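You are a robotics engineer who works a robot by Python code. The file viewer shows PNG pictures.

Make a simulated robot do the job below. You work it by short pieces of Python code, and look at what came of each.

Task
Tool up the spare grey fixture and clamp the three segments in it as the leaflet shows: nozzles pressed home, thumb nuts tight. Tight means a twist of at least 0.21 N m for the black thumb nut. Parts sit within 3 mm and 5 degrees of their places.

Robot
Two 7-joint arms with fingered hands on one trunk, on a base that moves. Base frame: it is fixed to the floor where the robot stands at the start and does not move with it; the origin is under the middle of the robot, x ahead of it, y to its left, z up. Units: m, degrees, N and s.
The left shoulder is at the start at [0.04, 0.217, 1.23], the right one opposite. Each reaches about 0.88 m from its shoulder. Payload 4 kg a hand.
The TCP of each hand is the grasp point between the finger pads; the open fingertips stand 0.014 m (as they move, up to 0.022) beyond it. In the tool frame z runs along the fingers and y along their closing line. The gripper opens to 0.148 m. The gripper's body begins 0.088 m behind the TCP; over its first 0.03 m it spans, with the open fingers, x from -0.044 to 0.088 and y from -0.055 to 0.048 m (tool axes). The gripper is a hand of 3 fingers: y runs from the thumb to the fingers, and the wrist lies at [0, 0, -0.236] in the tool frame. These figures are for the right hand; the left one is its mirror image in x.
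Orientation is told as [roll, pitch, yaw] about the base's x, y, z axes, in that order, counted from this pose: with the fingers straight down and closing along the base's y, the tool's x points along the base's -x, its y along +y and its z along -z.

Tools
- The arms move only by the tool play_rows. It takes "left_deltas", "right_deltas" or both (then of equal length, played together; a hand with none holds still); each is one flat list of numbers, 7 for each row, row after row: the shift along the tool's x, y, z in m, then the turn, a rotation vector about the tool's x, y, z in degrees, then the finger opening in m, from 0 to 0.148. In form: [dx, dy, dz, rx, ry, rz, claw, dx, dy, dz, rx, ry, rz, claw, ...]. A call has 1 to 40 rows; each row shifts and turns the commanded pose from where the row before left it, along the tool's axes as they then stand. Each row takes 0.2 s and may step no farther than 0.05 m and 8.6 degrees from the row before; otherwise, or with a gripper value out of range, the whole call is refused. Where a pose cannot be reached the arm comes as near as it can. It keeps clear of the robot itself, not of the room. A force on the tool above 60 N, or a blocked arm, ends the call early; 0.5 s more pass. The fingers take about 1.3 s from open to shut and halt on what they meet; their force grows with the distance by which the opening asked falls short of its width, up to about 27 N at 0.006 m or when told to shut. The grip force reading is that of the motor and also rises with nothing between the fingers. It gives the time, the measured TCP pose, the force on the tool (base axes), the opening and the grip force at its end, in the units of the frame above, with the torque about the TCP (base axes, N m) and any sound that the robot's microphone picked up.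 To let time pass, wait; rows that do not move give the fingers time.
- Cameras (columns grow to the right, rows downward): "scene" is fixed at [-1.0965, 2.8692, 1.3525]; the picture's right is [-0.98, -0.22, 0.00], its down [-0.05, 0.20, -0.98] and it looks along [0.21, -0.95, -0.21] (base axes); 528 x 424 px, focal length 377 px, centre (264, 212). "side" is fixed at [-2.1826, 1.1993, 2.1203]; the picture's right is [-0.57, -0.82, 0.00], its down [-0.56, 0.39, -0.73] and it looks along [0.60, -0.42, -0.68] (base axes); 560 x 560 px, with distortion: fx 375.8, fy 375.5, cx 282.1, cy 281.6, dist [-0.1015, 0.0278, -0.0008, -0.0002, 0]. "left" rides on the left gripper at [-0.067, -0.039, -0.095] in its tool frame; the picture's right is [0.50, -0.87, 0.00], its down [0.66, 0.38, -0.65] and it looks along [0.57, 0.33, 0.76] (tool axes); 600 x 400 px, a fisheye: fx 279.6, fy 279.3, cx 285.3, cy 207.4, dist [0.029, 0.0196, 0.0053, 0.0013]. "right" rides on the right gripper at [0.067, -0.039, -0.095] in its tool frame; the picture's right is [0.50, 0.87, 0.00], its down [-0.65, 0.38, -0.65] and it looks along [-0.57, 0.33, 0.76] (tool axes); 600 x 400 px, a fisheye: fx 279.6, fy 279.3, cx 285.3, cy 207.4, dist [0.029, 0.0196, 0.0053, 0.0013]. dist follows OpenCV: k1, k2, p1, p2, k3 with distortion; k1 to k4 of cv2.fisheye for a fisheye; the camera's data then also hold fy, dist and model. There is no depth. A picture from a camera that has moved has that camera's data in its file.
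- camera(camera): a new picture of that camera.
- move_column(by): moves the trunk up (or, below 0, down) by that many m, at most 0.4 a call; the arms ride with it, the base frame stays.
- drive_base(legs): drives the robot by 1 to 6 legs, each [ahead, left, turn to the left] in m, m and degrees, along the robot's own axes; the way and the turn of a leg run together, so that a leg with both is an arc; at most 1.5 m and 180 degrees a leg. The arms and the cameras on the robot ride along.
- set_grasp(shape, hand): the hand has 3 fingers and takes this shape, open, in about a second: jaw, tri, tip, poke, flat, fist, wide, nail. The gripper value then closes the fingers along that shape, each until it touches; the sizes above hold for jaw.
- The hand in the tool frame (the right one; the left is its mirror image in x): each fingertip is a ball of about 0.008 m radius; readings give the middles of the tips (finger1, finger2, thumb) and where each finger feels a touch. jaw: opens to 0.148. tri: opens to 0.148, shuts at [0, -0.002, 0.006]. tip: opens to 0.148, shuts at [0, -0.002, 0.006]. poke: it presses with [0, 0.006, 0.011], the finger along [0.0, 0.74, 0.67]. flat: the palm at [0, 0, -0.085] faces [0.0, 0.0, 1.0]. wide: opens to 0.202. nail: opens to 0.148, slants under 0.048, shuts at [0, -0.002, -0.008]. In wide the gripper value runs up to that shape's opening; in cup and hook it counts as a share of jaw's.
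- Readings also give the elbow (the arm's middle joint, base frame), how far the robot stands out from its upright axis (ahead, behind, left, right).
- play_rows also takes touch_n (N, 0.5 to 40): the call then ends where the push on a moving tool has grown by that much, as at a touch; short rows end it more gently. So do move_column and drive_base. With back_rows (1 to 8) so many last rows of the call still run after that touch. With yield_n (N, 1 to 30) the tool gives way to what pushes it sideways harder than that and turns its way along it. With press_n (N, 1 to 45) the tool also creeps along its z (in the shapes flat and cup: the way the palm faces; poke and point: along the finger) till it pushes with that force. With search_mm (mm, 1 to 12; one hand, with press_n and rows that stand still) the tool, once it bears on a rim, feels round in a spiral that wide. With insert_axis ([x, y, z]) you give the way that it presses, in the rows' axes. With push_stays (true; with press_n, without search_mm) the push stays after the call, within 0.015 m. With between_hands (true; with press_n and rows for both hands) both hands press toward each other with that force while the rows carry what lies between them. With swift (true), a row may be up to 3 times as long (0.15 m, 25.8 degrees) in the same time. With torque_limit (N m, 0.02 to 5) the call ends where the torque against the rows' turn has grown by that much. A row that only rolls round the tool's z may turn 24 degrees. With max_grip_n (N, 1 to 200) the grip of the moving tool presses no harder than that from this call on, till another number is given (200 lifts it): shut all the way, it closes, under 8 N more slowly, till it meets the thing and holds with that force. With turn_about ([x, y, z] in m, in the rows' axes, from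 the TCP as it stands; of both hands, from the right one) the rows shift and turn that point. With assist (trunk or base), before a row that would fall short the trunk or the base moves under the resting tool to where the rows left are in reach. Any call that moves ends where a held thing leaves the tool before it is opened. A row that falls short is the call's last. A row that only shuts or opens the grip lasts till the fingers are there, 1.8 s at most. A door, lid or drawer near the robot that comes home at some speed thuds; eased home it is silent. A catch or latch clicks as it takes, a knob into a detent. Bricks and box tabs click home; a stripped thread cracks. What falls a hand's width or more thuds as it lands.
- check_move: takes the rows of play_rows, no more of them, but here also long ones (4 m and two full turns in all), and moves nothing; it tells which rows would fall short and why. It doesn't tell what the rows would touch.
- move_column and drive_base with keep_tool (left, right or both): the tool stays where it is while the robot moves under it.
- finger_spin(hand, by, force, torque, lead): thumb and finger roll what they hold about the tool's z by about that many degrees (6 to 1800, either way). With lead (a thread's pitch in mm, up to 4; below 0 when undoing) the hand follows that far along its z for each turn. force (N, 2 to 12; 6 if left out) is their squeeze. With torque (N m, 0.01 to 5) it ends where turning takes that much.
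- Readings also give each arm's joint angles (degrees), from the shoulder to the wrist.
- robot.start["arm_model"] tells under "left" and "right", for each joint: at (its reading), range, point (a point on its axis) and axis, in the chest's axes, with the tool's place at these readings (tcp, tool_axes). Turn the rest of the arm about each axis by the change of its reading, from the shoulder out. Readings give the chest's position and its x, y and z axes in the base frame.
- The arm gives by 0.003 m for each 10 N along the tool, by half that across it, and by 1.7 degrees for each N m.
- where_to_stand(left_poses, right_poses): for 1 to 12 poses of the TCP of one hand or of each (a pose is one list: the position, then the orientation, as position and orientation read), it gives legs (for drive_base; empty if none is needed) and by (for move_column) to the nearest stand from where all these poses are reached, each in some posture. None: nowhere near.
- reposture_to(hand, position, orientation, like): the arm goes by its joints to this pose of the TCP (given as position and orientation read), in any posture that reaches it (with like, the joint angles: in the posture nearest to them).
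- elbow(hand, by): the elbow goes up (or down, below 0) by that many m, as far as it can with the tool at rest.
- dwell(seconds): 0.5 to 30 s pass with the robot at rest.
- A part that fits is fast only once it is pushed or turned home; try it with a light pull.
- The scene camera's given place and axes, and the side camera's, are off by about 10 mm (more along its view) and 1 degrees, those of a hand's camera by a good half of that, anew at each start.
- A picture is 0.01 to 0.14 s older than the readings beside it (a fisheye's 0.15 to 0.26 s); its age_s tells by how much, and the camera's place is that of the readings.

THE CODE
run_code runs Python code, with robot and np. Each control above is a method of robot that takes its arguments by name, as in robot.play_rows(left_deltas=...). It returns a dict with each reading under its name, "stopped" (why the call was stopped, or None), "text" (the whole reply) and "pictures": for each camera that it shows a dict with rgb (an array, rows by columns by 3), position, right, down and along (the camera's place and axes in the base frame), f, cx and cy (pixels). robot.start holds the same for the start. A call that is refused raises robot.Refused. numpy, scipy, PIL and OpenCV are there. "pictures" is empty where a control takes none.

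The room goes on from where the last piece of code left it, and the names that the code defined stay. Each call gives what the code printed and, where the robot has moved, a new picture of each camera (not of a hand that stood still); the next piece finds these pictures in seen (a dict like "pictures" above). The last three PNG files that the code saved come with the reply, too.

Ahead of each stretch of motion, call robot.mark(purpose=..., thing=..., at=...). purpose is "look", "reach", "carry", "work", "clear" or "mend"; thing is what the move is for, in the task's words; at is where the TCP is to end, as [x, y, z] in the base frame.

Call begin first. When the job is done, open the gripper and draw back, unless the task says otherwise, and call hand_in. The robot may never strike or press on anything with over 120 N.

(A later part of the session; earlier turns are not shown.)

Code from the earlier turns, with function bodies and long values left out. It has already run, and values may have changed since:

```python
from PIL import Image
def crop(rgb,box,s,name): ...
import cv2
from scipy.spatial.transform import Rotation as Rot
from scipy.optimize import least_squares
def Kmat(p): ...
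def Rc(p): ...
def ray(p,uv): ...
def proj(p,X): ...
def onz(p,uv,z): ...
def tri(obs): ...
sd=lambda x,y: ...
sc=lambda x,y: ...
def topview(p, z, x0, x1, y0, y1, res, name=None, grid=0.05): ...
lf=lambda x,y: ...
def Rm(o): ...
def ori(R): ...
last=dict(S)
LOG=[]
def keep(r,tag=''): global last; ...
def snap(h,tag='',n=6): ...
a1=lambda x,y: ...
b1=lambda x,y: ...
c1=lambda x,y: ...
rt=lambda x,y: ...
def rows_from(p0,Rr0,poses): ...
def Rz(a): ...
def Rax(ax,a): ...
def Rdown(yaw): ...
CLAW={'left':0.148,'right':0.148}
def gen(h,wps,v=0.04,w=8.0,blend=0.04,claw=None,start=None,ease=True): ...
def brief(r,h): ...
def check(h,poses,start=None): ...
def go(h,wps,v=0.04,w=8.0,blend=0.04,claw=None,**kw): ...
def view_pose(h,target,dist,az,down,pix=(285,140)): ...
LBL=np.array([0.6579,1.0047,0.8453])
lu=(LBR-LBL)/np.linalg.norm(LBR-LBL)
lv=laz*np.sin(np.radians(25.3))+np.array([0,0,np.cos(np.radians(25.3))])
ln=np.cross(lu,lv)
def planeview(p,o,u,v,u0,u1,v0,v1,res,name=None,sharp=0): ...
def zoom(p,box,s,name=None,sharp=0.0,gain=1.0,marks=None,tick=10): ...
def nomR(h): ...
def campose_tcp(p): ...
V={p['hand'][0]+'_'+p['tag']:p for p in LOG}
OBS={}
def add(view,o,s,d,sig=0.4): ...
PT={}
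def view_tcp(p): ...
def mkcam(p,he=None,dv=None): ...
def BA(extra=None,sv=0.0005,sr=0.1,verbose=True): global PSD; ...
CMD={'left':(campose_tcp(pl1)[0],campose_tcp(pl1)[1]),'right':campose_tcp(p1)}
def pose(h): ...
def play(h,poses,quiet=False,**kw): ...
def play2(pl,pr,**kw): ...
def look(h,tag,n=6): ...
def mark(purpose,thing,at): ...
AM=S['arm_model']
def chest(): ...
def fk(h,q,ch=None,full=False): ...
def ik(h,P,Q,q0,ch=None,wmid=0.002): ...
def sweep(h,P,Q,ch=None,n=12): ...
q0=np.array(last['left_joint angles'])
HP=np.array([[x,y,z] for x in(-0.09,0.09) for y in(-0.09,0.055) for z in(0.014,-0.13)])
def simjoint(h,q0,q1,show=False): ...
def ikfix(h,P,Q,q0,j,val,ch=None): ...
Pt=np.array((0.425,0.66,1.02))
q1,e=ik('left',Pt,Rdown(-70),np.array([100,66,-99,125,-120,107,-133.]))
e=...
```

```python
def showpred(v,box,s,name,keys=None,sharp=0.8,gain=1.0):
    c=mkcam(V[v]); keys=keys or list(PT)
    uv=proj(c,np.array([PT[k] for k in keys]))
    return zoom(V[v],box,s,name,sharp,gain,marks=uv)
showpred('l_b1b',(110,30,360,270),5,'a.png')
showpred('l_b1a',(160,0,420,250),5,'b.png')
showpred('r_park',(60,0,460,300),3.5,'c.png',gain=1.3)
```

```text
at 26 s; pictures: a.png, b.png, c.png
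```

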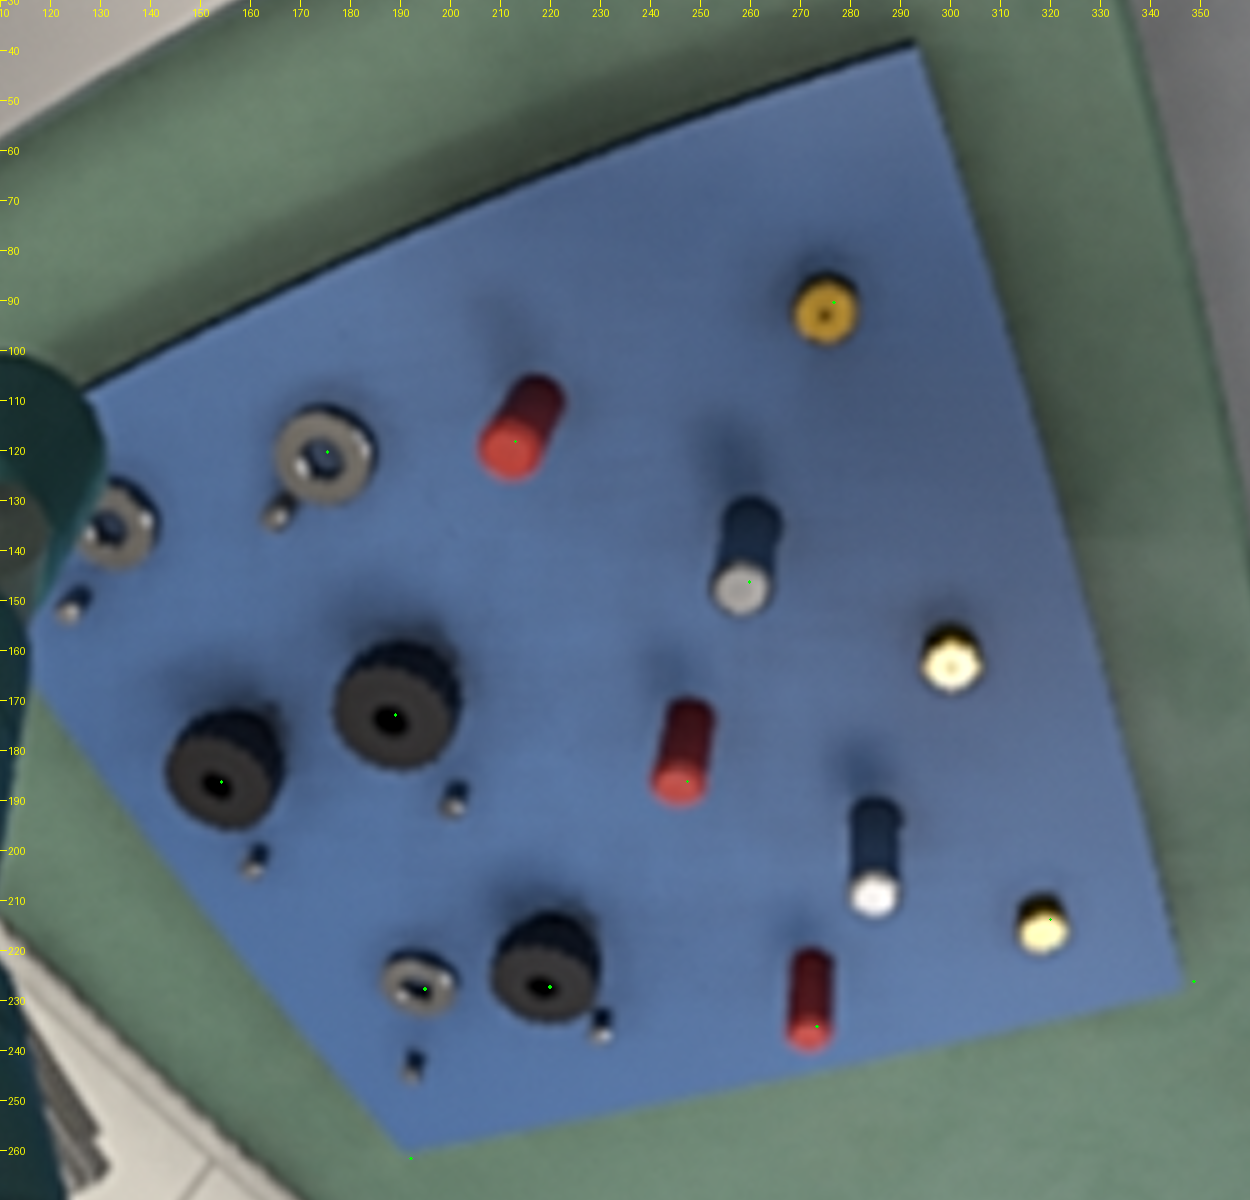

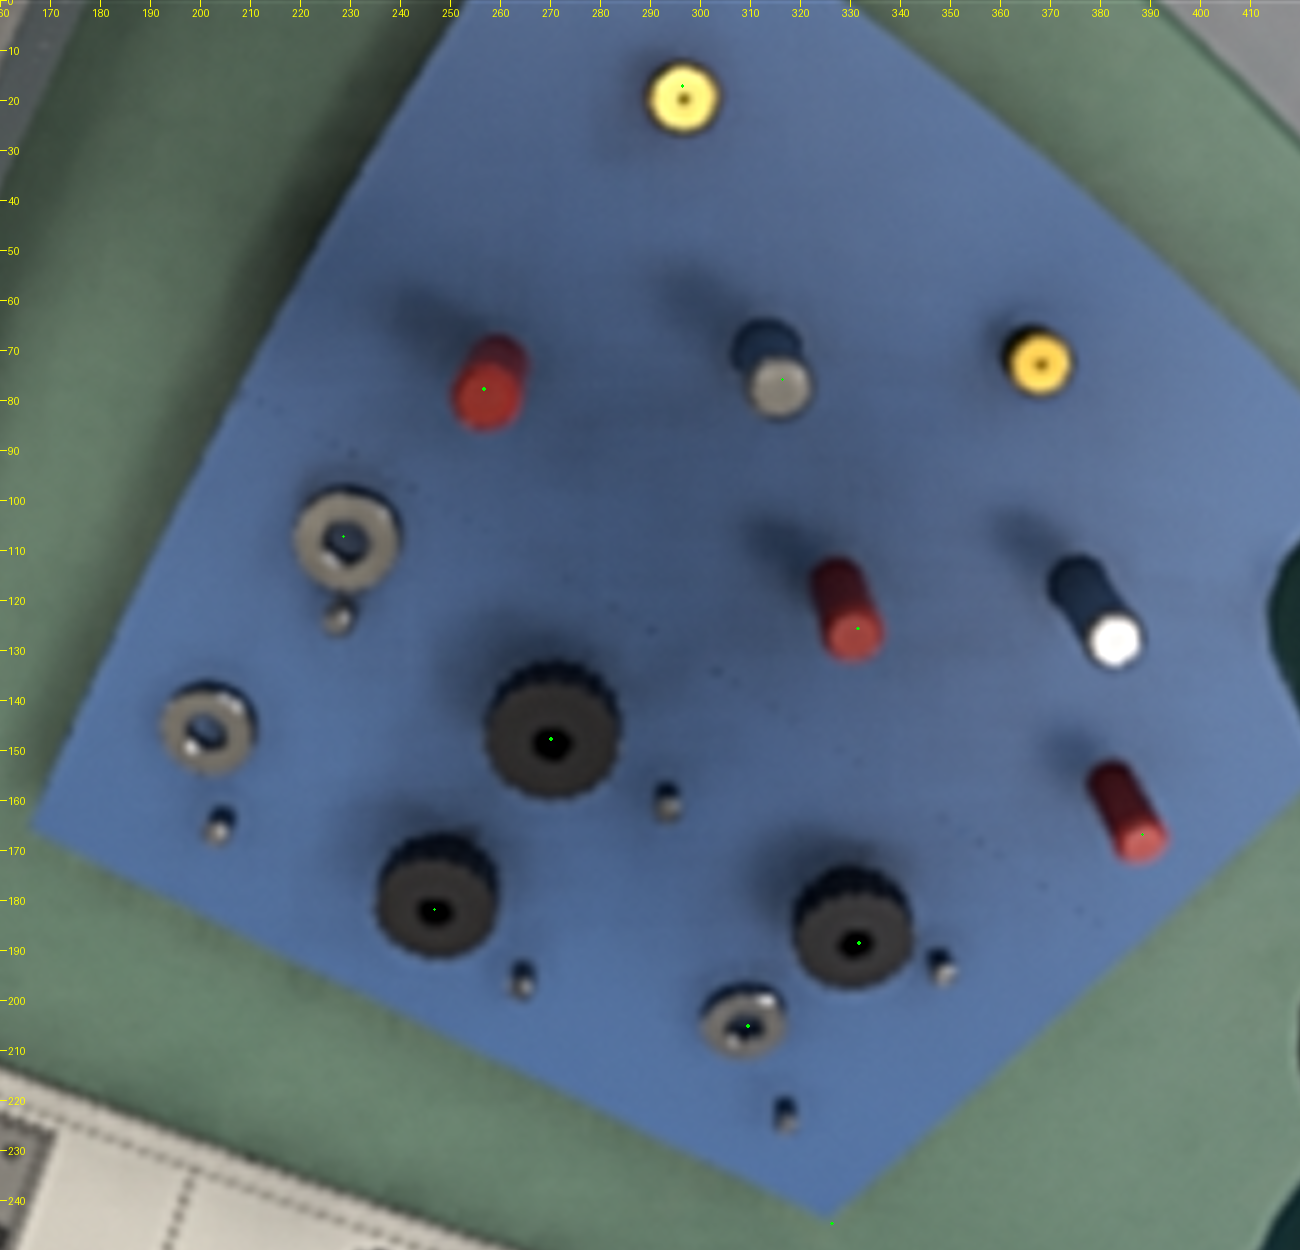

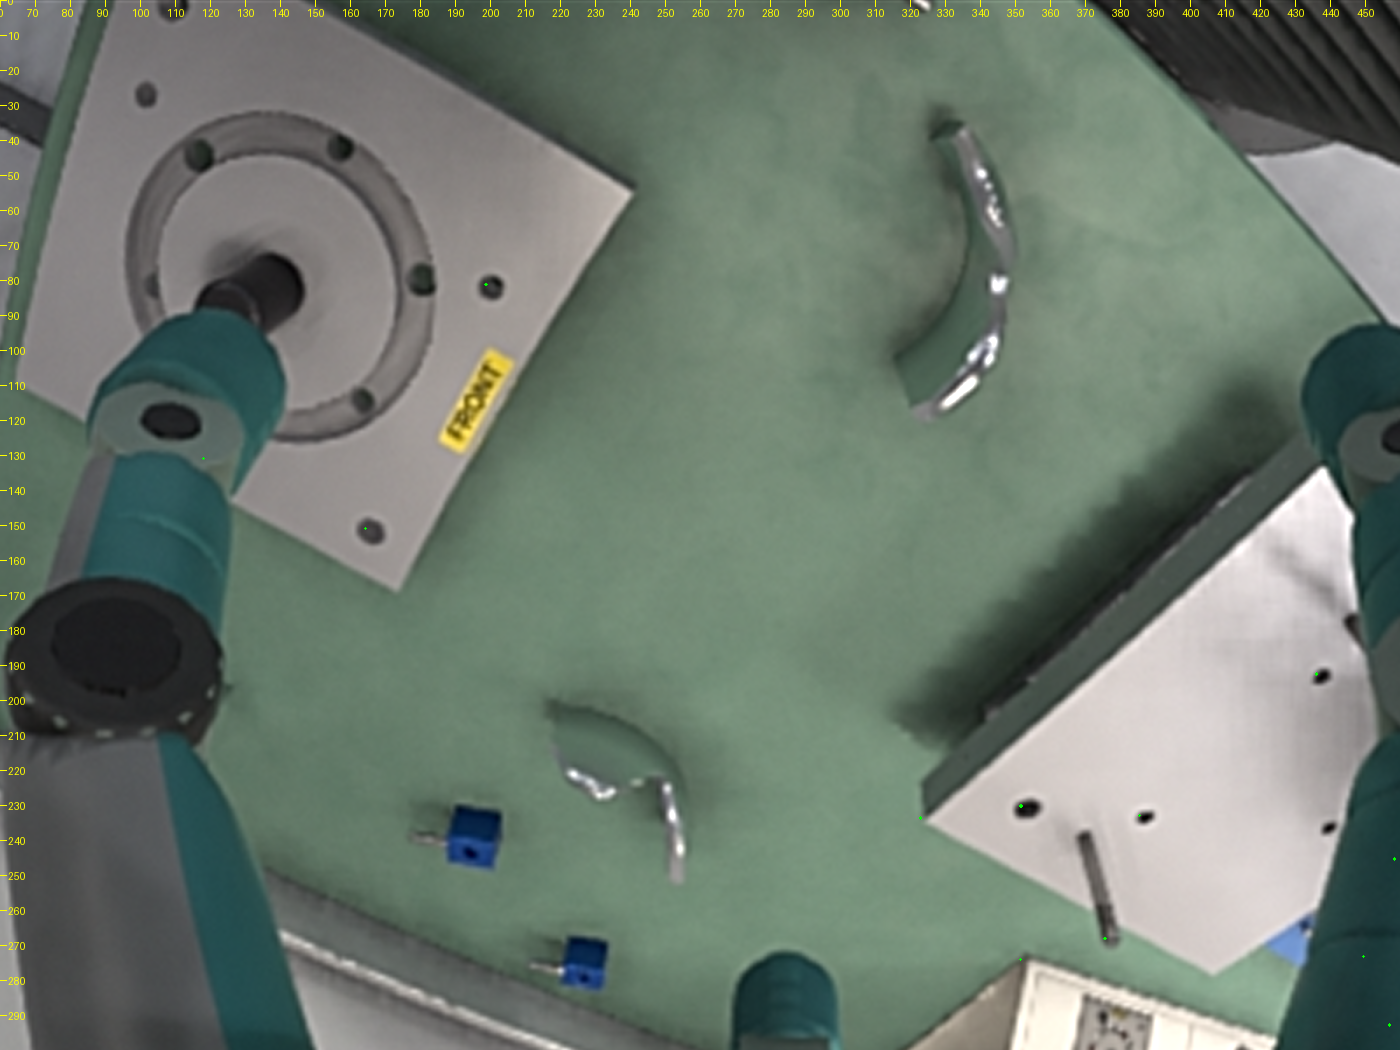

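```python
add('l_b1b',(110,30),5,dict(br1=(825,315),br2=(951,667),br3=(1043,933),dw1=(741,590),dw2=(874,897),rd1=(509,453),rd2=(678,785),rd3=(809,1035),wa1=(323,458),wa3=(418,989),nu1=(391,720),nu2=(217,786),nu3=(544,990),tNR=(917,45),tNL=(1187,989),tFL=(403,1156),pg1=(277,518),pg2=(68,612),pg3=(412,1074),pg4=(453,807),pg5=(253,869),pg6=(601,1034)))
add('l_b1a',(160,0),5,dict(br1=(684,98),br2=(1041,364),dw1=(780,387),dw2=(1115,640),rd1=(487,396),rd2=(854,635),rd3=(1141,840),wa1=(347,543),wa2=(207,733),wa3=(744,1027),nu1=(551,745),nu2=(434,912),nu3=(856,945),tFR=(29,827),tFL=(825,1217),pg1=(337,622),pg2=(218,833),pg3=(786,1124),pg4=(669,811),pg5=(522,989),pg6=(945,974)))
add('l_tray1',(110,0),6,dict(pg1=(171,605),pg2=(114,838),pg3=(754,1122),pg4=(518,761),pg5=(432,979),pg6=(871,920)))
add('r_stand1',(320,110),8,dict(pg2=(264,920),pg3=(706,1123),pg4=(670,878),pg5=(505,1027),pg6=(868,982),hB1=(323,249),pNL=(590,202)))
add('r_park',(60,0),3.5,dict(sA=(491,287),sB=(370,531),sD=(146,95),hB2=(1027,808),hS2=(1145,817),hS3=(1322,676),hS1=(1329,828),pFR=(923,821),pFL=(1214,974),pNR=(1324,465),st2=(1110,941),LBR=(1027,957),cNL=(635,192),cFL=(399,592),nz2=(471,852),nz3=(584,981)),0.4)
add('r_start',(99.5,49.5),3,dict(sD=(178,416),sE=(179,371),nz2=(469,746),nz1=(559,288),cFL=(396,631),cNL=(482,429)),0.6)
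add('r_stand1',(-.5,-.5),4,dict(nz3=(574,1002),cFL=(263,577),cNL=(309,143)),0.6)
PT.pop('nz2',None)
BA()
for k in sorted(PT): print(k,PT[k],np.round(PSD[k]*1000,1))
```

```text
left mm [-1.7774 -7.5482 -0.1078] +- [1.3729 1.1966 3.0087] deg [-0.188   0.031  -0.7517] +- [0.2016 0.18   0.1937]
right mm [ 0.5671 -0.0574  0.0235] +- [1.9312 2.115  3.0163] deg [-0.1033  0.0076 -0.4055] +- [0.1678 0.227  0.16  ]
l_b1a 21 rms 0.24 worst tFL 0.7 [ 0.2 -0.3  0.4] [ 0.03 -0.03 -0.03]
l_b1b 22 rms 0.25 worst pg4 0.5 [-0.5 -0.1 -0.1] [-0.01  0.01  0.06]
l_start 4 rms 0.59 worst br3 0.7 [0.1 0.1 0.2] [ 0.07 -0.06  0.01]
l_tray1 21 rms 0.18 worst pg4 0.4 [ 0.1  0.3 -0.6] [ 0.05  0.05 -0.02]
r_park 16 rms 0.21 worst LBR 0.5 [ 0.1 -0.5  0.1] [ 0.   -0.04 -0.05]
r_stand1 33 rms 0.28 worst tFL 0.7 [-0.1  0.1 -0.3] [-0.06  0.04 -0.02]
r_start 16 rms 0.41 worst LBR 1.0 [0.1 0.3 0.2] [ 0.07 -0.01  0.09]
LBR [0.7545 0.583  0.8506] [2.4 2.8 4.1]
TNL [0.3034 0.9778 0.848 ] [1.8 6.5 5.8]
br1 [0.428  0.6559 0.8666] [0.7 0.9 3.3]
br2 [0.4154 0.7353 0.8659] [0.8 1.  3.3]
br3 [0.4027 0.8153 0.8644] [1.  1.3 3.4]
cFL [0.7815 0.1601 0.8603] [2.6 2.1 4.1]
cNL [0.5854 0.13   0.8603] [1.7 2.  3.7]
dw1 [0.4514 0.7005 0.8845] [0.8 0.9 3.3]
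dw2 [0.4389 0.78   0.8846] [0.9 1.1 3.3]
hB2 [0.645  0.4073 0.9137] [1.4 2.  3.3]
hS1 [0.547  0.5272 0.9164] [1.2 2.2 3.5]
hS2 [0.6099 0.4507 0.9149] [1.3 2.  3.3]
hS3 [0.5112 0.4354 0.9152] [1.1 1.9 3.2]
nu1 [0.5345 0.7218 0.8758] [1.  1.  3.3]
nu2 [0.5834 0.7307 0.8757] [1.2 1.1 3.4]
nu3 [0.5261 0.8046 0.8761] [1.1 1.3 3.4]
nz2 [0.9099 0.2794 0.854 ] [9.5 4.3 8.4]
nz3 [0.9442 0.3859 0.8691] [3.9 2.6 4.5]
pFL [0.646  0.5947 0.9159] [1.8 2.6 3.7]
pFR [0.6811 0.3806 0.9139] [1.6 2.  3.4]
pNR [0.4671 0.3479 0.9143] [1.2 1.9 3.2]
pg1 [0.5471 0.675  0.8649] [1.1 0.9 3.5]
pg2 [0.6068 0.6847 0.8648] [1.3 1.  3.5]
pg3 [0.5821 0.8438 0.8642] [1.4 1.5 3.5]
pg4 [0.5343 0.7544 0.8657] [1.  1.1 3.4]
pg5 [0.594  0.764  0.8649] [1.3 1.2 3.4]
pg6 [0.5215 0.8341 0.8648] [1.2 1.4 3.4]
rd1 [0.4873 0.6656 0.8826] [0.8 0.9 3.3]
rd2 [0.4749 0.745  0.8822] [0.9 1.  3.3]
rd3 [0.4623 0.8246 0.8813] [1.  1.3 3.3]
sA [0.6455 0.1137 0.8602] [1.9 2.1 3.7]
sB [0.7642 0.1345 0.8598] [2.5 2.1 4. ]
sC [0.7862 0.0591 0.8583] [3.  2.5 4.2]
sD [ 0.669  -0.0346  0.8585] [2.5 2.5 4.3]
st2 [0.6381 0.4413 0.9717] [1.4 1.9 3.2]
tFL [0.6056 0.8876 0.8562] [1.6 1.9 3.6]
tFR [0.6437 0.6497 0.854 ] [1.7 1.1 3.7]
tNL [0.3663 0.8504 0.8562] [1.1 1.5 3.4]
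tNR [0.4042 0.6112 0.8569] [0.8 1.  3.8]
wa1 [0.5332 0.6659 0.8623] [0.9 0.9 3.4]
wa2 [0.5888 0.6692 0.861 ] [1.4 1.1 3.6]
wa3 [0.5678 0.8132 0.8618] [1.3 1.4 3.5]
at 26 s; pictures: none, as the robot has not moved
```

```python
def short(r): return 'out of reach' in r['text'] or 'fall short' in r['text']
def play(h,poses,quiet=False,**kw):
    p0,Rr0=CMD[h]
    rows=rows_from(p0,Rr0,poses); r=None
    for i in range(0,len(rows),280):
        r=keep(robot.play_rows(**{h+'_deltas':rows[i:i+280]},**kw))
        if r['stopped'] or short(r): break
    CLAW[h]=poses[-1][2]; CMD[h]=(poses[-1][0],poses[-1][1])
    if r['stopped'] or short(r) or 'press_n' in kw or 'yield_n' in kw:
        CMD[h]=(np.array(r[h+'_position']),Rm(r[h+'_orientation']))
    if not quiet: brief(r,h)
    if short(r): raise RuntimeError('fell short: '+r['text'])
    return r
b=PT['br1']
mark('reach','brass button',(b[0],b[1],0.865))
r=go('left',[((b[0],b[1],0.905),Rdown(-80),0.026)],v=0.025)
print(r['left_fingertips'])
pb=look('left','b1c')
def tipsw(p):
    c=mkcam(p); return c['T']+np.array(p['tips'])@c['RT'].T
c=mkcam(pb)
zoom(pb,(150,80,450,330),5,'a.png',0.5,marks=np.r_[proj(c,tipsw(pb)),proj(c,np.array([PT[k] for k in('br1','br2','dw1','rd1')])),[proj(c,c['T'])]])
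```

```text
t=27.7 left pos=[0.4278, 0.6554, 0.9053] ori=[-0.2, 0.1, -80.0] F=[0.3, 0.4, 0.5] T=[0.03, -0.03, 0.01] w=0.0515 g=0.0 | stopped: None | J [91.0, 63.4, -109.3, 125.1, -126.8, 89.2, -141.1] 
   left joints allow a turn about the tool's z of: [40.0, -350.0]
[[-0.0252, 0.0147, -0.0077], [0.025, 0.0139, -0.0073], [0.0001, -0.0387, 0.0006]]
 look b1c cam-cmd mm [ 0.25  0.21 -0.12] deg [ 0.07  0.23 -0.03] | read-cmd [-0.18 -0.55  0.3 ] [0.06 0.21 0.  ]
at 28 s; pictures: scene, left, side, a.png
```

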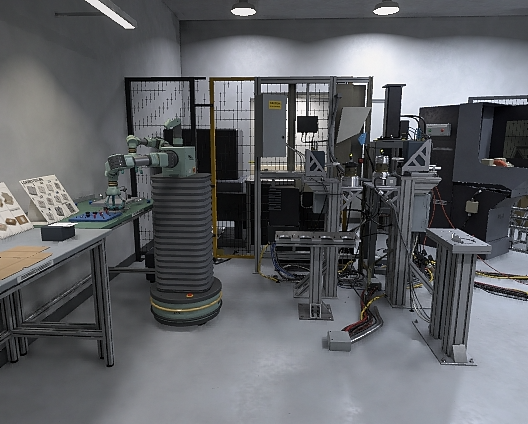

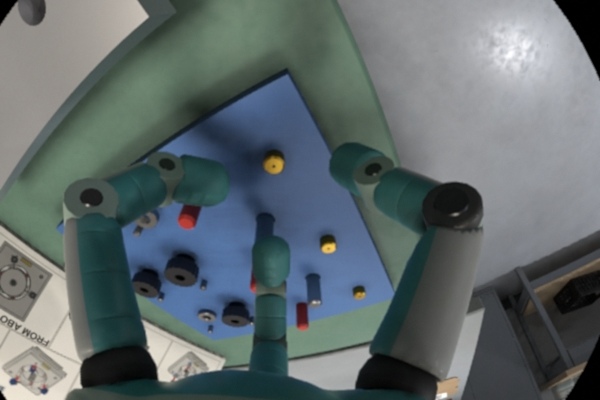

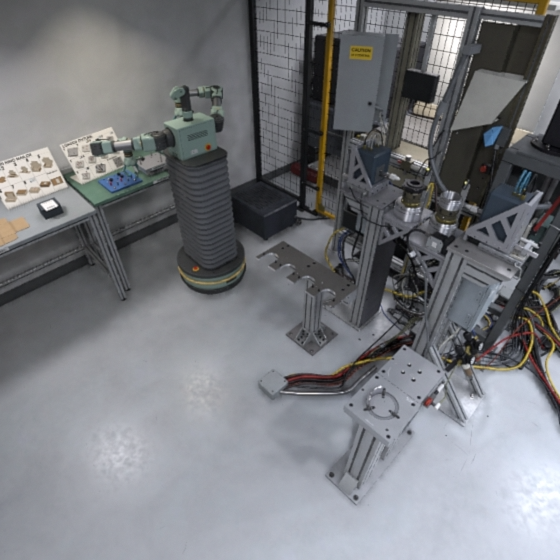

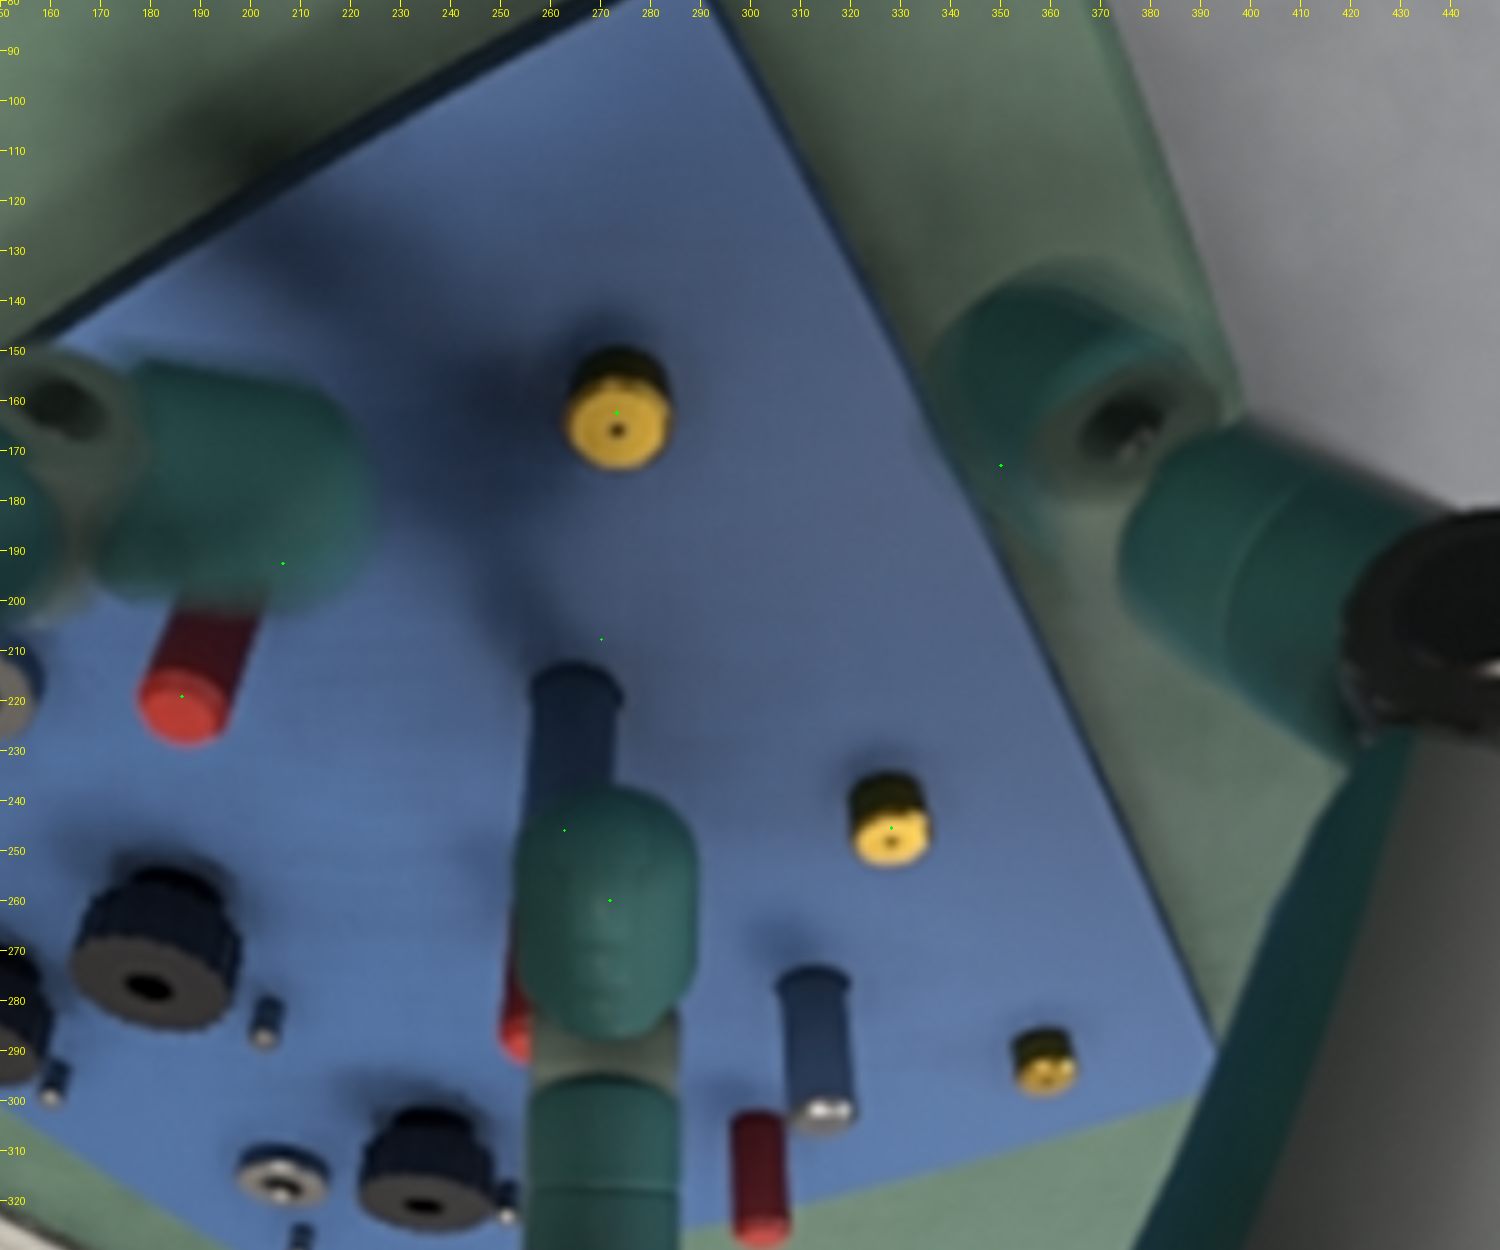

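```python
r=keep(robot.dwell(seconds=0.5)); brief(r,'left'); print(r['left_fingertips'])
LOG.pop(); pb=look('left','b1c'); c=mkcam(pb)
zoom(pb,(130,60,430,340),5,'a.png',0.5,marks=np.r_[proj(c,tipsw(pb)),proj(c,np.array([PT[k] for k in('br1','br2','dw1','rd1')])),[proj(c,c['T'])]])
```

```text
t=28.6 left pos=[0.4279, 0.6553, 0.9055] ori=[-0.1, 0.1, -80.0] F=[0.1, 0.4, 0.3] T=[0.02, -0.01, -0.03] w=0.0265 g=0.1 | stopped: None | J [91.0, 63.4, -109.3, 125.2, -126.8, 89.1, -141.1] 
   left_mean force: [-0.11, -0.3, -0.3]
[[-0.0188, 0.0109, -0.0081], [0.0197, 0.0115, -0.0079], [0.0006, -0.0216, -0.0086]]
 look b1c cam-cmd mm [0.36 0.19 0.07] deg [ 0.06  0.22 -0.02] | read-cmd [-0.08 -0.65  0.5 ] [0.08 0.12 0.  ]
at 29 s; pictures: scene, left, side, a.png
```

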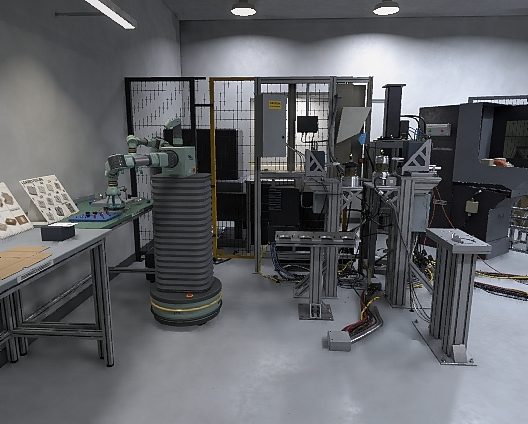

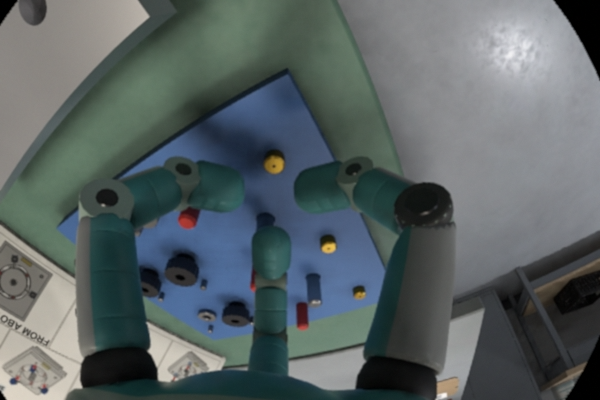

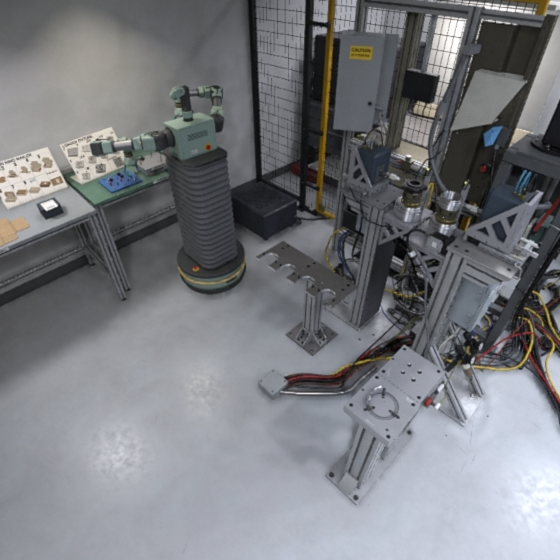

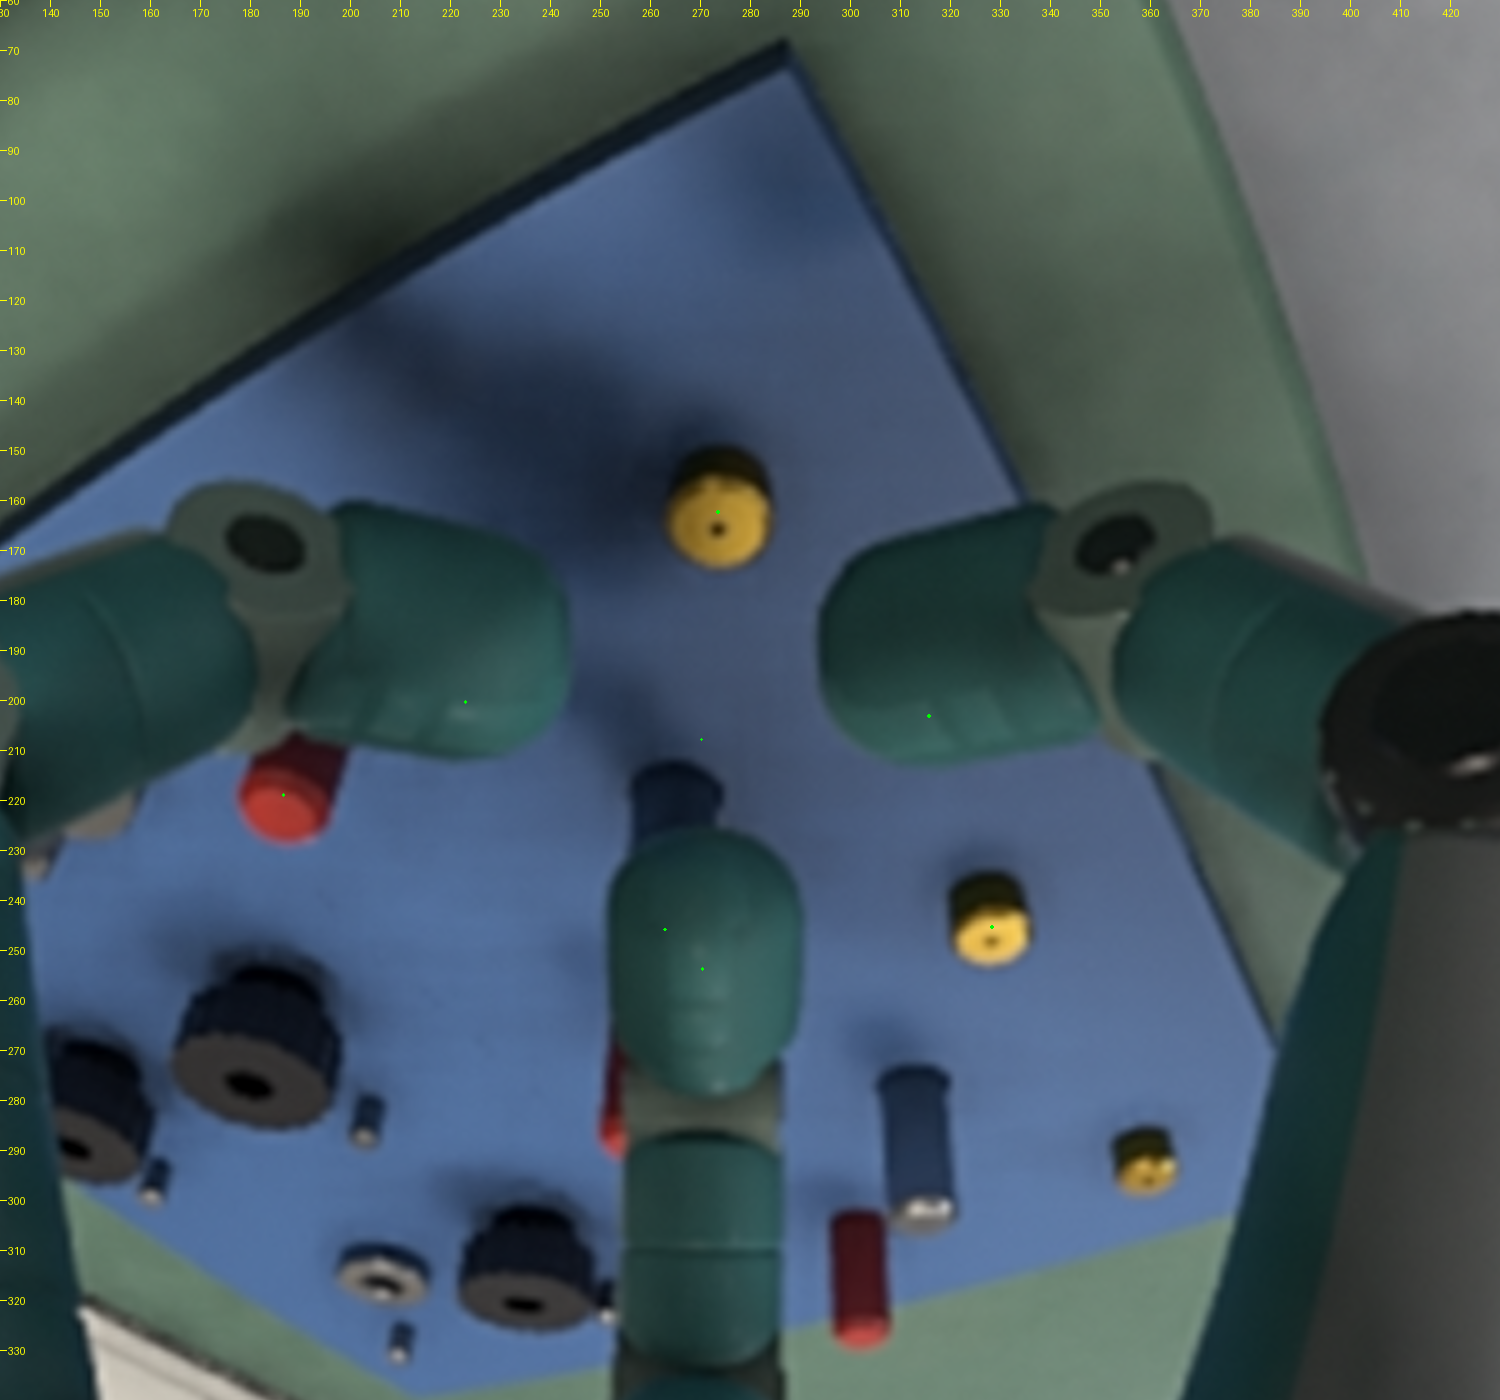

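```python
add('l_b1c',(130,60),5,dict(br1=(718,529),br2=(991,941),br3=(1147,1181),rd1=(283,808),rd3=(860,1333),dw2=(923,1216),nu1=(248,1086),nu2=(73,1150),nu3=(522,1306),pg4=(364,1137),pg5=(150,1196),pg3=(398,1357),tNR=(789,67)))
BA()
for k in ('br1','br2','br3','tNR','tFL','tNL','hS1'): print(k,PT[k],np.round(PSD[k]*1000,1))
ims=[planeview(mkcam(V[v]),LBL,lu,lv,-0.03,0.46,-0.02,0.12,0.00035,None,0.8) for v in('l_leaf1','l_b1a','r_stand1')]
W=Image.new('RGB',(ims[0].width,sum(i.height for i in ims)))
for i,im in enumerate(ims): W.paste(im,(0,i*ims[0].height))
W.save('a.png')
```

```text
left mm [-2.5361 -8.5038  0.0488] +- [1.2099 0.9919 2.9972] deg [-0.3528  0.126  -0.7759] +- [0.1723 0.1561 0.1921]
right mm [0.6974 0.3176 0.0298] +- [1.8834 1.9541 3.0096] deg [-0.1727 -0.016  -0.4317] +- [0.1641 0.2202 0.1582]
l_b1a 21 rms 0.27 worst tFL 0.8 [ 0.3 -0.1  0.6] [ 0.08 -0.03 -0.04]
l_b1b 22 rms 0.27 worst dw2 0.5 [-0.5  0.4  0. ] [0.03 0.02 0.06]
l_b1c 13 rms 0.27 worst nu2 0.6 [-0.3 -0.7 -0.3] [-0.06  0.    0.05]
l_start 4 rms 0.68 worst br3 1.0 [0.2 0.2 0.3] [ 0.08 -0.09 -0.  ]
l_tray1 21 rms 0.20 worst pg4 0.5 [ 0.2  0.1 -0.7] [ 0.05  0.03 -0.04]
r_park 16 rms 0.21 worst LBR 0.5 [ 0.2 -0.4  0.2] [ 0.01 -0.04 -0.04]
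r_stand1 33 rms 0.28 worst cNL 0.6 [-0.2  0.1 -0.3] [-0.07  0.03 -0.01]
r_start 16 rms 0.42 worst LBR 1.1 [0.1 0.3 0.1] [0.08 0.01 0.07]
br1 [0.4277 0.656  0.8677] [0.7 0.8 3.2]
br2 [0.4151 0.735  0.8673] [0.8 0.9 3.1]
br3 [0.4024 0.8144 0.8669] [1.  1.1 3.2]
tNR [0.4041 0.6116 0.8581] [0.7 1.  3.7]
tFL [0.6045 0.8867 0.8584] [1.5 1.7 3.5]
tNL [0.3662 0.8495 0.858 ] [1.1 1.3 3.3]
hS1 [0.5466 0.5277 0.9172] [1.2 2.  3.5]
at 29 s; pictures: a.png
```

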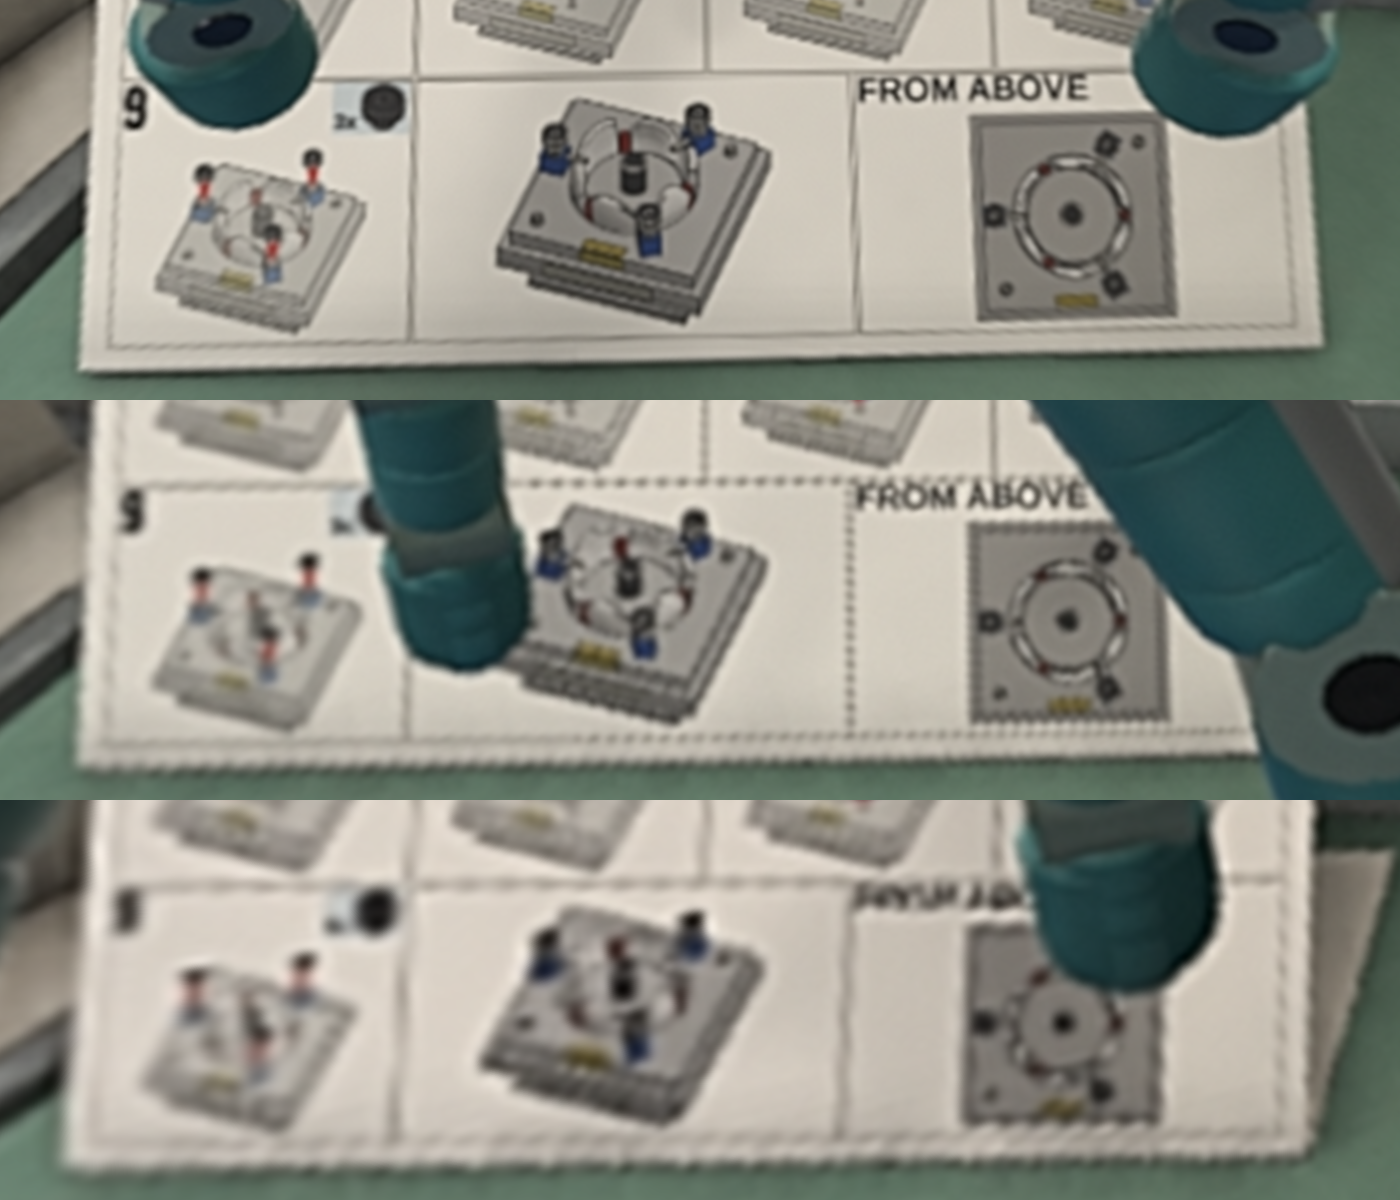

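```python
def patch(c,X,u,v,half,res):
    n=int(half/res); g=np.arange(-n,n+1)*res
    Vv,Uu=np.meshgrid(g,g,indexing='ij')
    uv=proj(c,X+Uu.ravel()[:,None]*u+Vv.ravel()[:,None]*v).reshape(*Uu.shape,2).astype(np.float32)
    src=c.get('f32',c['rgb'].astype(np.float32))
    return cv2.remap(src,uv[...,0],uv[...,1],cv2.INTER_CUBIC),uv
def match(cref,c,X,u,v,half=0.018,srch=0.010,res=0.0004,blur=1.5):
    T,_=patch(cref,X,u,v,half,res); I,uv=patch(c,X,u,v,half+srch,res)
    if uv.min()<0 or uv[...,0].max()>599 or uv[...,1].max()>399: return None,0
    T=cv2.GaussianBlur(T,(0,0),blur); I=cv2.GaussianBlur(I,(0,0),blur*0.5)
    m=cv2.matchTemplate(I,T,cv2.TM_CCOEFF_NORMED); j,i=np.unravel_index(m.argmax(),m.shape)
    if min(i,j)<1 or max(i,j)>m.shape[0]-2: return None,0
    di=0.5*(m[j,i-1]-m[j,i+1])/(m[j,i-1]-2*m[j,i]+m[j,i+1]); dj=0.5*(m[j-1,i]-m[j+1,i])/(m[j-1,i]-2*m[j,i]+m[j+1,i])
    k=(m.shape[0]-1)/2
    return proj(c,X+(i+di-k)*res*u+(j+dj-k)*res*v),m[j,i]
cref=mkcam(V['l_leaf1'])
feat={'L%d'%i:LBL+(-0.03+x*0.00035)*lu+(0.12-y*0.00035)*lv for i,(x,y) in enumerate([(1072,214),(632,175),(600,250),(700,130),(555,150),(270,250),(310,175),(205,190),(1110,283),(995,215),(900,90),(380,108)])}
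for k,X in feat.items():
    OBS[('l_leaf1',k)]=(proj(cref,X),0.3); s=''
    for v in('l_b1a','l_tray1','l_b1b','r_stand1','r_park','l_b1c'):
        uv,sc_=match(cref,mkcam(V[v]),X,lu,lv,half=0.013)
        if sc_>0.86: OBS[(v,k)]=(uv,0.35); s+=' %s %.2f'%(v,sc_)
    print(k,s)
BA()
for k in ('br1','br2','br3','tNR','tFL','tNL','hS1'): print(k,PT[k],np.round(PSD[k]*1000,1))
```

```text
L0  l_b1a 0.97 l_b1b 0.96 r_stand1 0.96 r_park 0.91
L1  l_b1a 0.98 l_tray1 0.97 r_stand1 0.94
L2  l_b1a 0.98 l_tray1 0.97 r_stand1 0.93
L3  l_b1a 0.99 l_tray1 0.99 r_stand1 0.97 r_park 0.94
L4  l_tray1 0.99 r_stand1 0.97
L5  l_b1a 0.97 l_tray1 0.97 l_b1b 0.97 r_stand1 0.90 l_b1c 0.91
L6  l_b1a 0.99 l_tray1 0.98 l_b1b 0.98 r_stand1 0.94
L7  l_b1a 0.98 l_b1b 0.98 r_stand1 0.95
L8  l_b1a 0.97 l_b1b 0.98 r_stand1 0.91
L9  l_b1a 0.99 l_b1b 0.94 r_stand1 0.98 l_b1c 0.99
L10  l_b1a 0.97 l_b1b 0.97 r_stand1 0.88 l_b1c 0.98
L11  l_tray1 0.99 r_stand1 0.96
left mm [-3.204  -8.8736 -3.3407] +- [0.906  0.7107 1.8594] deg [-0.4878  0.2006 -0.6853] +- [0.1117 0.1138 0.135 ]
right mm [ 1.8113  0.4128 -3.8828] +- [1.4468 1.6783 2.0776] deg [-0.0728 -0.216  -0.3608] +- [0.1399 0.1569 0.138 ]
l_b1a 31 rms 0.22 worst tFL 0.7 [ 0.2 -0.1  0.9] [ 0.08 -0.07 -0.03]
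l_b1b 29 rms 0.26 worst dw2 0.5 [-0.6  0.4 -0. ] [0.03 0.05 0.11]
l_b1c 16 rms 0.26 worst nu2 0.5 [-0.3 -0.6 -0.2] [-0.02 -0.05  0.04]
l_leaf1 12 rms 0.07 worst L0 0.1 [-0.2 -0.1 -0.2] [ 0.02  0.03 -0.03]
l_start 4 rms 0.66 worst br3 1.0 [0.2 0.1 0.2] [ 0.05 -0.09 -0.02]
l_tray1 28 rms 0.18 worst pg4 0.4 [ 0.5  0.1 -0.8] [ 0.03  0.05 -0.03]
r_park 18 rms 0.22 worst pNR 0.5 [ 0.3 -0.5  0.2] [-0.02 -0.09 -0.12]
r_stand1 45 rms 0.26 worst pNR 0.7 [-0.2  0.3 -0.2] [-0.05  0.02  0.05]
r_start 16 rms 0.47 worst LBR 1.1 [-0.   0.2  0.1] [0.1  0.04 0.07]
br1 [0.4279 0.6556 0.8715] [0.7 0.8 2.2]
br2 [0.4154 0.7345 0.8714] [0.8 0.9 2.1]
br3 [0.4029 0.8137 0.8711] [0.9 1.  2.1]
tNR [0.4043 0.6114 0.8615] [0.7 0.9 2.8]
tFL [0.6046 0.8856 0.8632] [1.4 1.4 2.5]
tNL [0.3668 0.8488 0.8622] [1.  1.2 2.3]
hS1 [0.5477 0.5286 0.9196] [1.  1.7 2.5]
at 29 s; pictures: none, as the robot has not moved
```

```python
b=PT['br1']; Rg=Rdown(-80)
go('left',[((b[0],b[1],0.878),Rg)],v=0.02,quiet=True)
r=go('left',[((b[0],b[1],0.854),Rg)],v=0.002,touch_n=2)
print(r['text'])
pb=look('left','b1d'); c=mkcam(pb); print(c['T'])
zoom(pb,(170,120,370,300),7,'a.png',0.5,marks=np.r_[proj(c,tipsw(pb)),proj(c,np.array([PT[k] for k in('br1','br2','dw1','rd1')])),[proj(c,c['T'])]])
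```

```text
t=30.8 left pos=[0.4265, 0.6562, 0.8752] ori=[-0.2, 0.1, -79.8] F=[-2.8, -0.4, -0.4] T=[0.0, -0.03, 0.12] w=0.0259 g=0.1 | stopped: stopped in row 4 (left hand): the force on the tool changed by as much as was asked; the commanded pose now lies on the row's line, as far along as the tool got | J [86.8, 62.5, -110.0, 123.5, -129.3, 85.6, -138.9] 
   left_touch: [-, [0.0393, 0.0297, -0.0179], -] 
   left joints allow a turn about the tool's z of: [40.0, -340.0] 
   stopped in row 4 (left hand): the force on the tool changed by as much as was asked; the commanded pose now lies on the row's line, as far along as the tool got
time_s: 30.8
left_position: [0.4265, 0.6562, 0.8752]
left_orientation: [-0.2, 0.1, -79.8]
left_wrist_force: [-2.8, -0.4, -0.4]
left_ft_torque: [0.0, -0.03, 0.12]
left_gripper_width: 0.0259
left_gripper_force: 0.1
left_shape: nail
left_fingertips: [[-0.0188, 0.0109, -0.0081], [0.0192, 0.0111, -0.0077], [0.0008, -0.0204, -0.0083]]
left_touch: [-, [0.0393, 0.0297, -0.0179], -]
left_joint angles: [86.8, 62.5, -110.0, 123.5, -129.3, 85.6, -138.9]
left_elbow: [0.2499, 0.8511, 1.2082]
right_position: [0.5634, 0.1816, 1.1086]
right_orientation: [0.0, 0.0, 14.5]
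right_wrist_force: [-0.2, -0.5, -0.1]
right_ft_torque: [-0.01, 0.0, 0.01]
right_gripper_width: 0.1479
right_gripper_force: 0.0
right_shape: jaw
right_fingertips: [[0.0712, 0.0407, 0.0063], [-0.0714, 0.0405, 0.0057], [0.0, -0.0818, 0.0064]]
right_joint angles: [110.4, 40.6, -95.6, 110.6, -109.6, 112.0, 116.4]
right_elbow: [0.4713, -0.0859, 1.3279]
left joints allow a turn about the tool's z of: [40.0, -340.0]
trunk travel left (down, up): [-0.398, 0.108]
robot x, y, heading: [0.0946, 0.2994, 8.0]
stands out: [0.526, 0.276, 0.6, 0.496]
chest position: [0.0978, 0.3004, 1.2261]
chest axes: [[0.9904, 0.1384, -0.0038], [-0.1384, 0.9904, -0.0007], [0.0037, 0.0012, 1.0]]
stopped in row 4 (left hand): the force on the tool changed by as much as was asked; the commanded pose now lies on the row's line, as far along as the tool got
 look b1d cam-cmd mm [-0.29 -0.8  -0.52] deg [ 0.07 -0.04  0.09] | read-cmd [0. 0. 0.] [0. 0. 0.]
[0.4262 0.6554 0.8747]
at 31 s; pictures: scene, left, side, a.png
```

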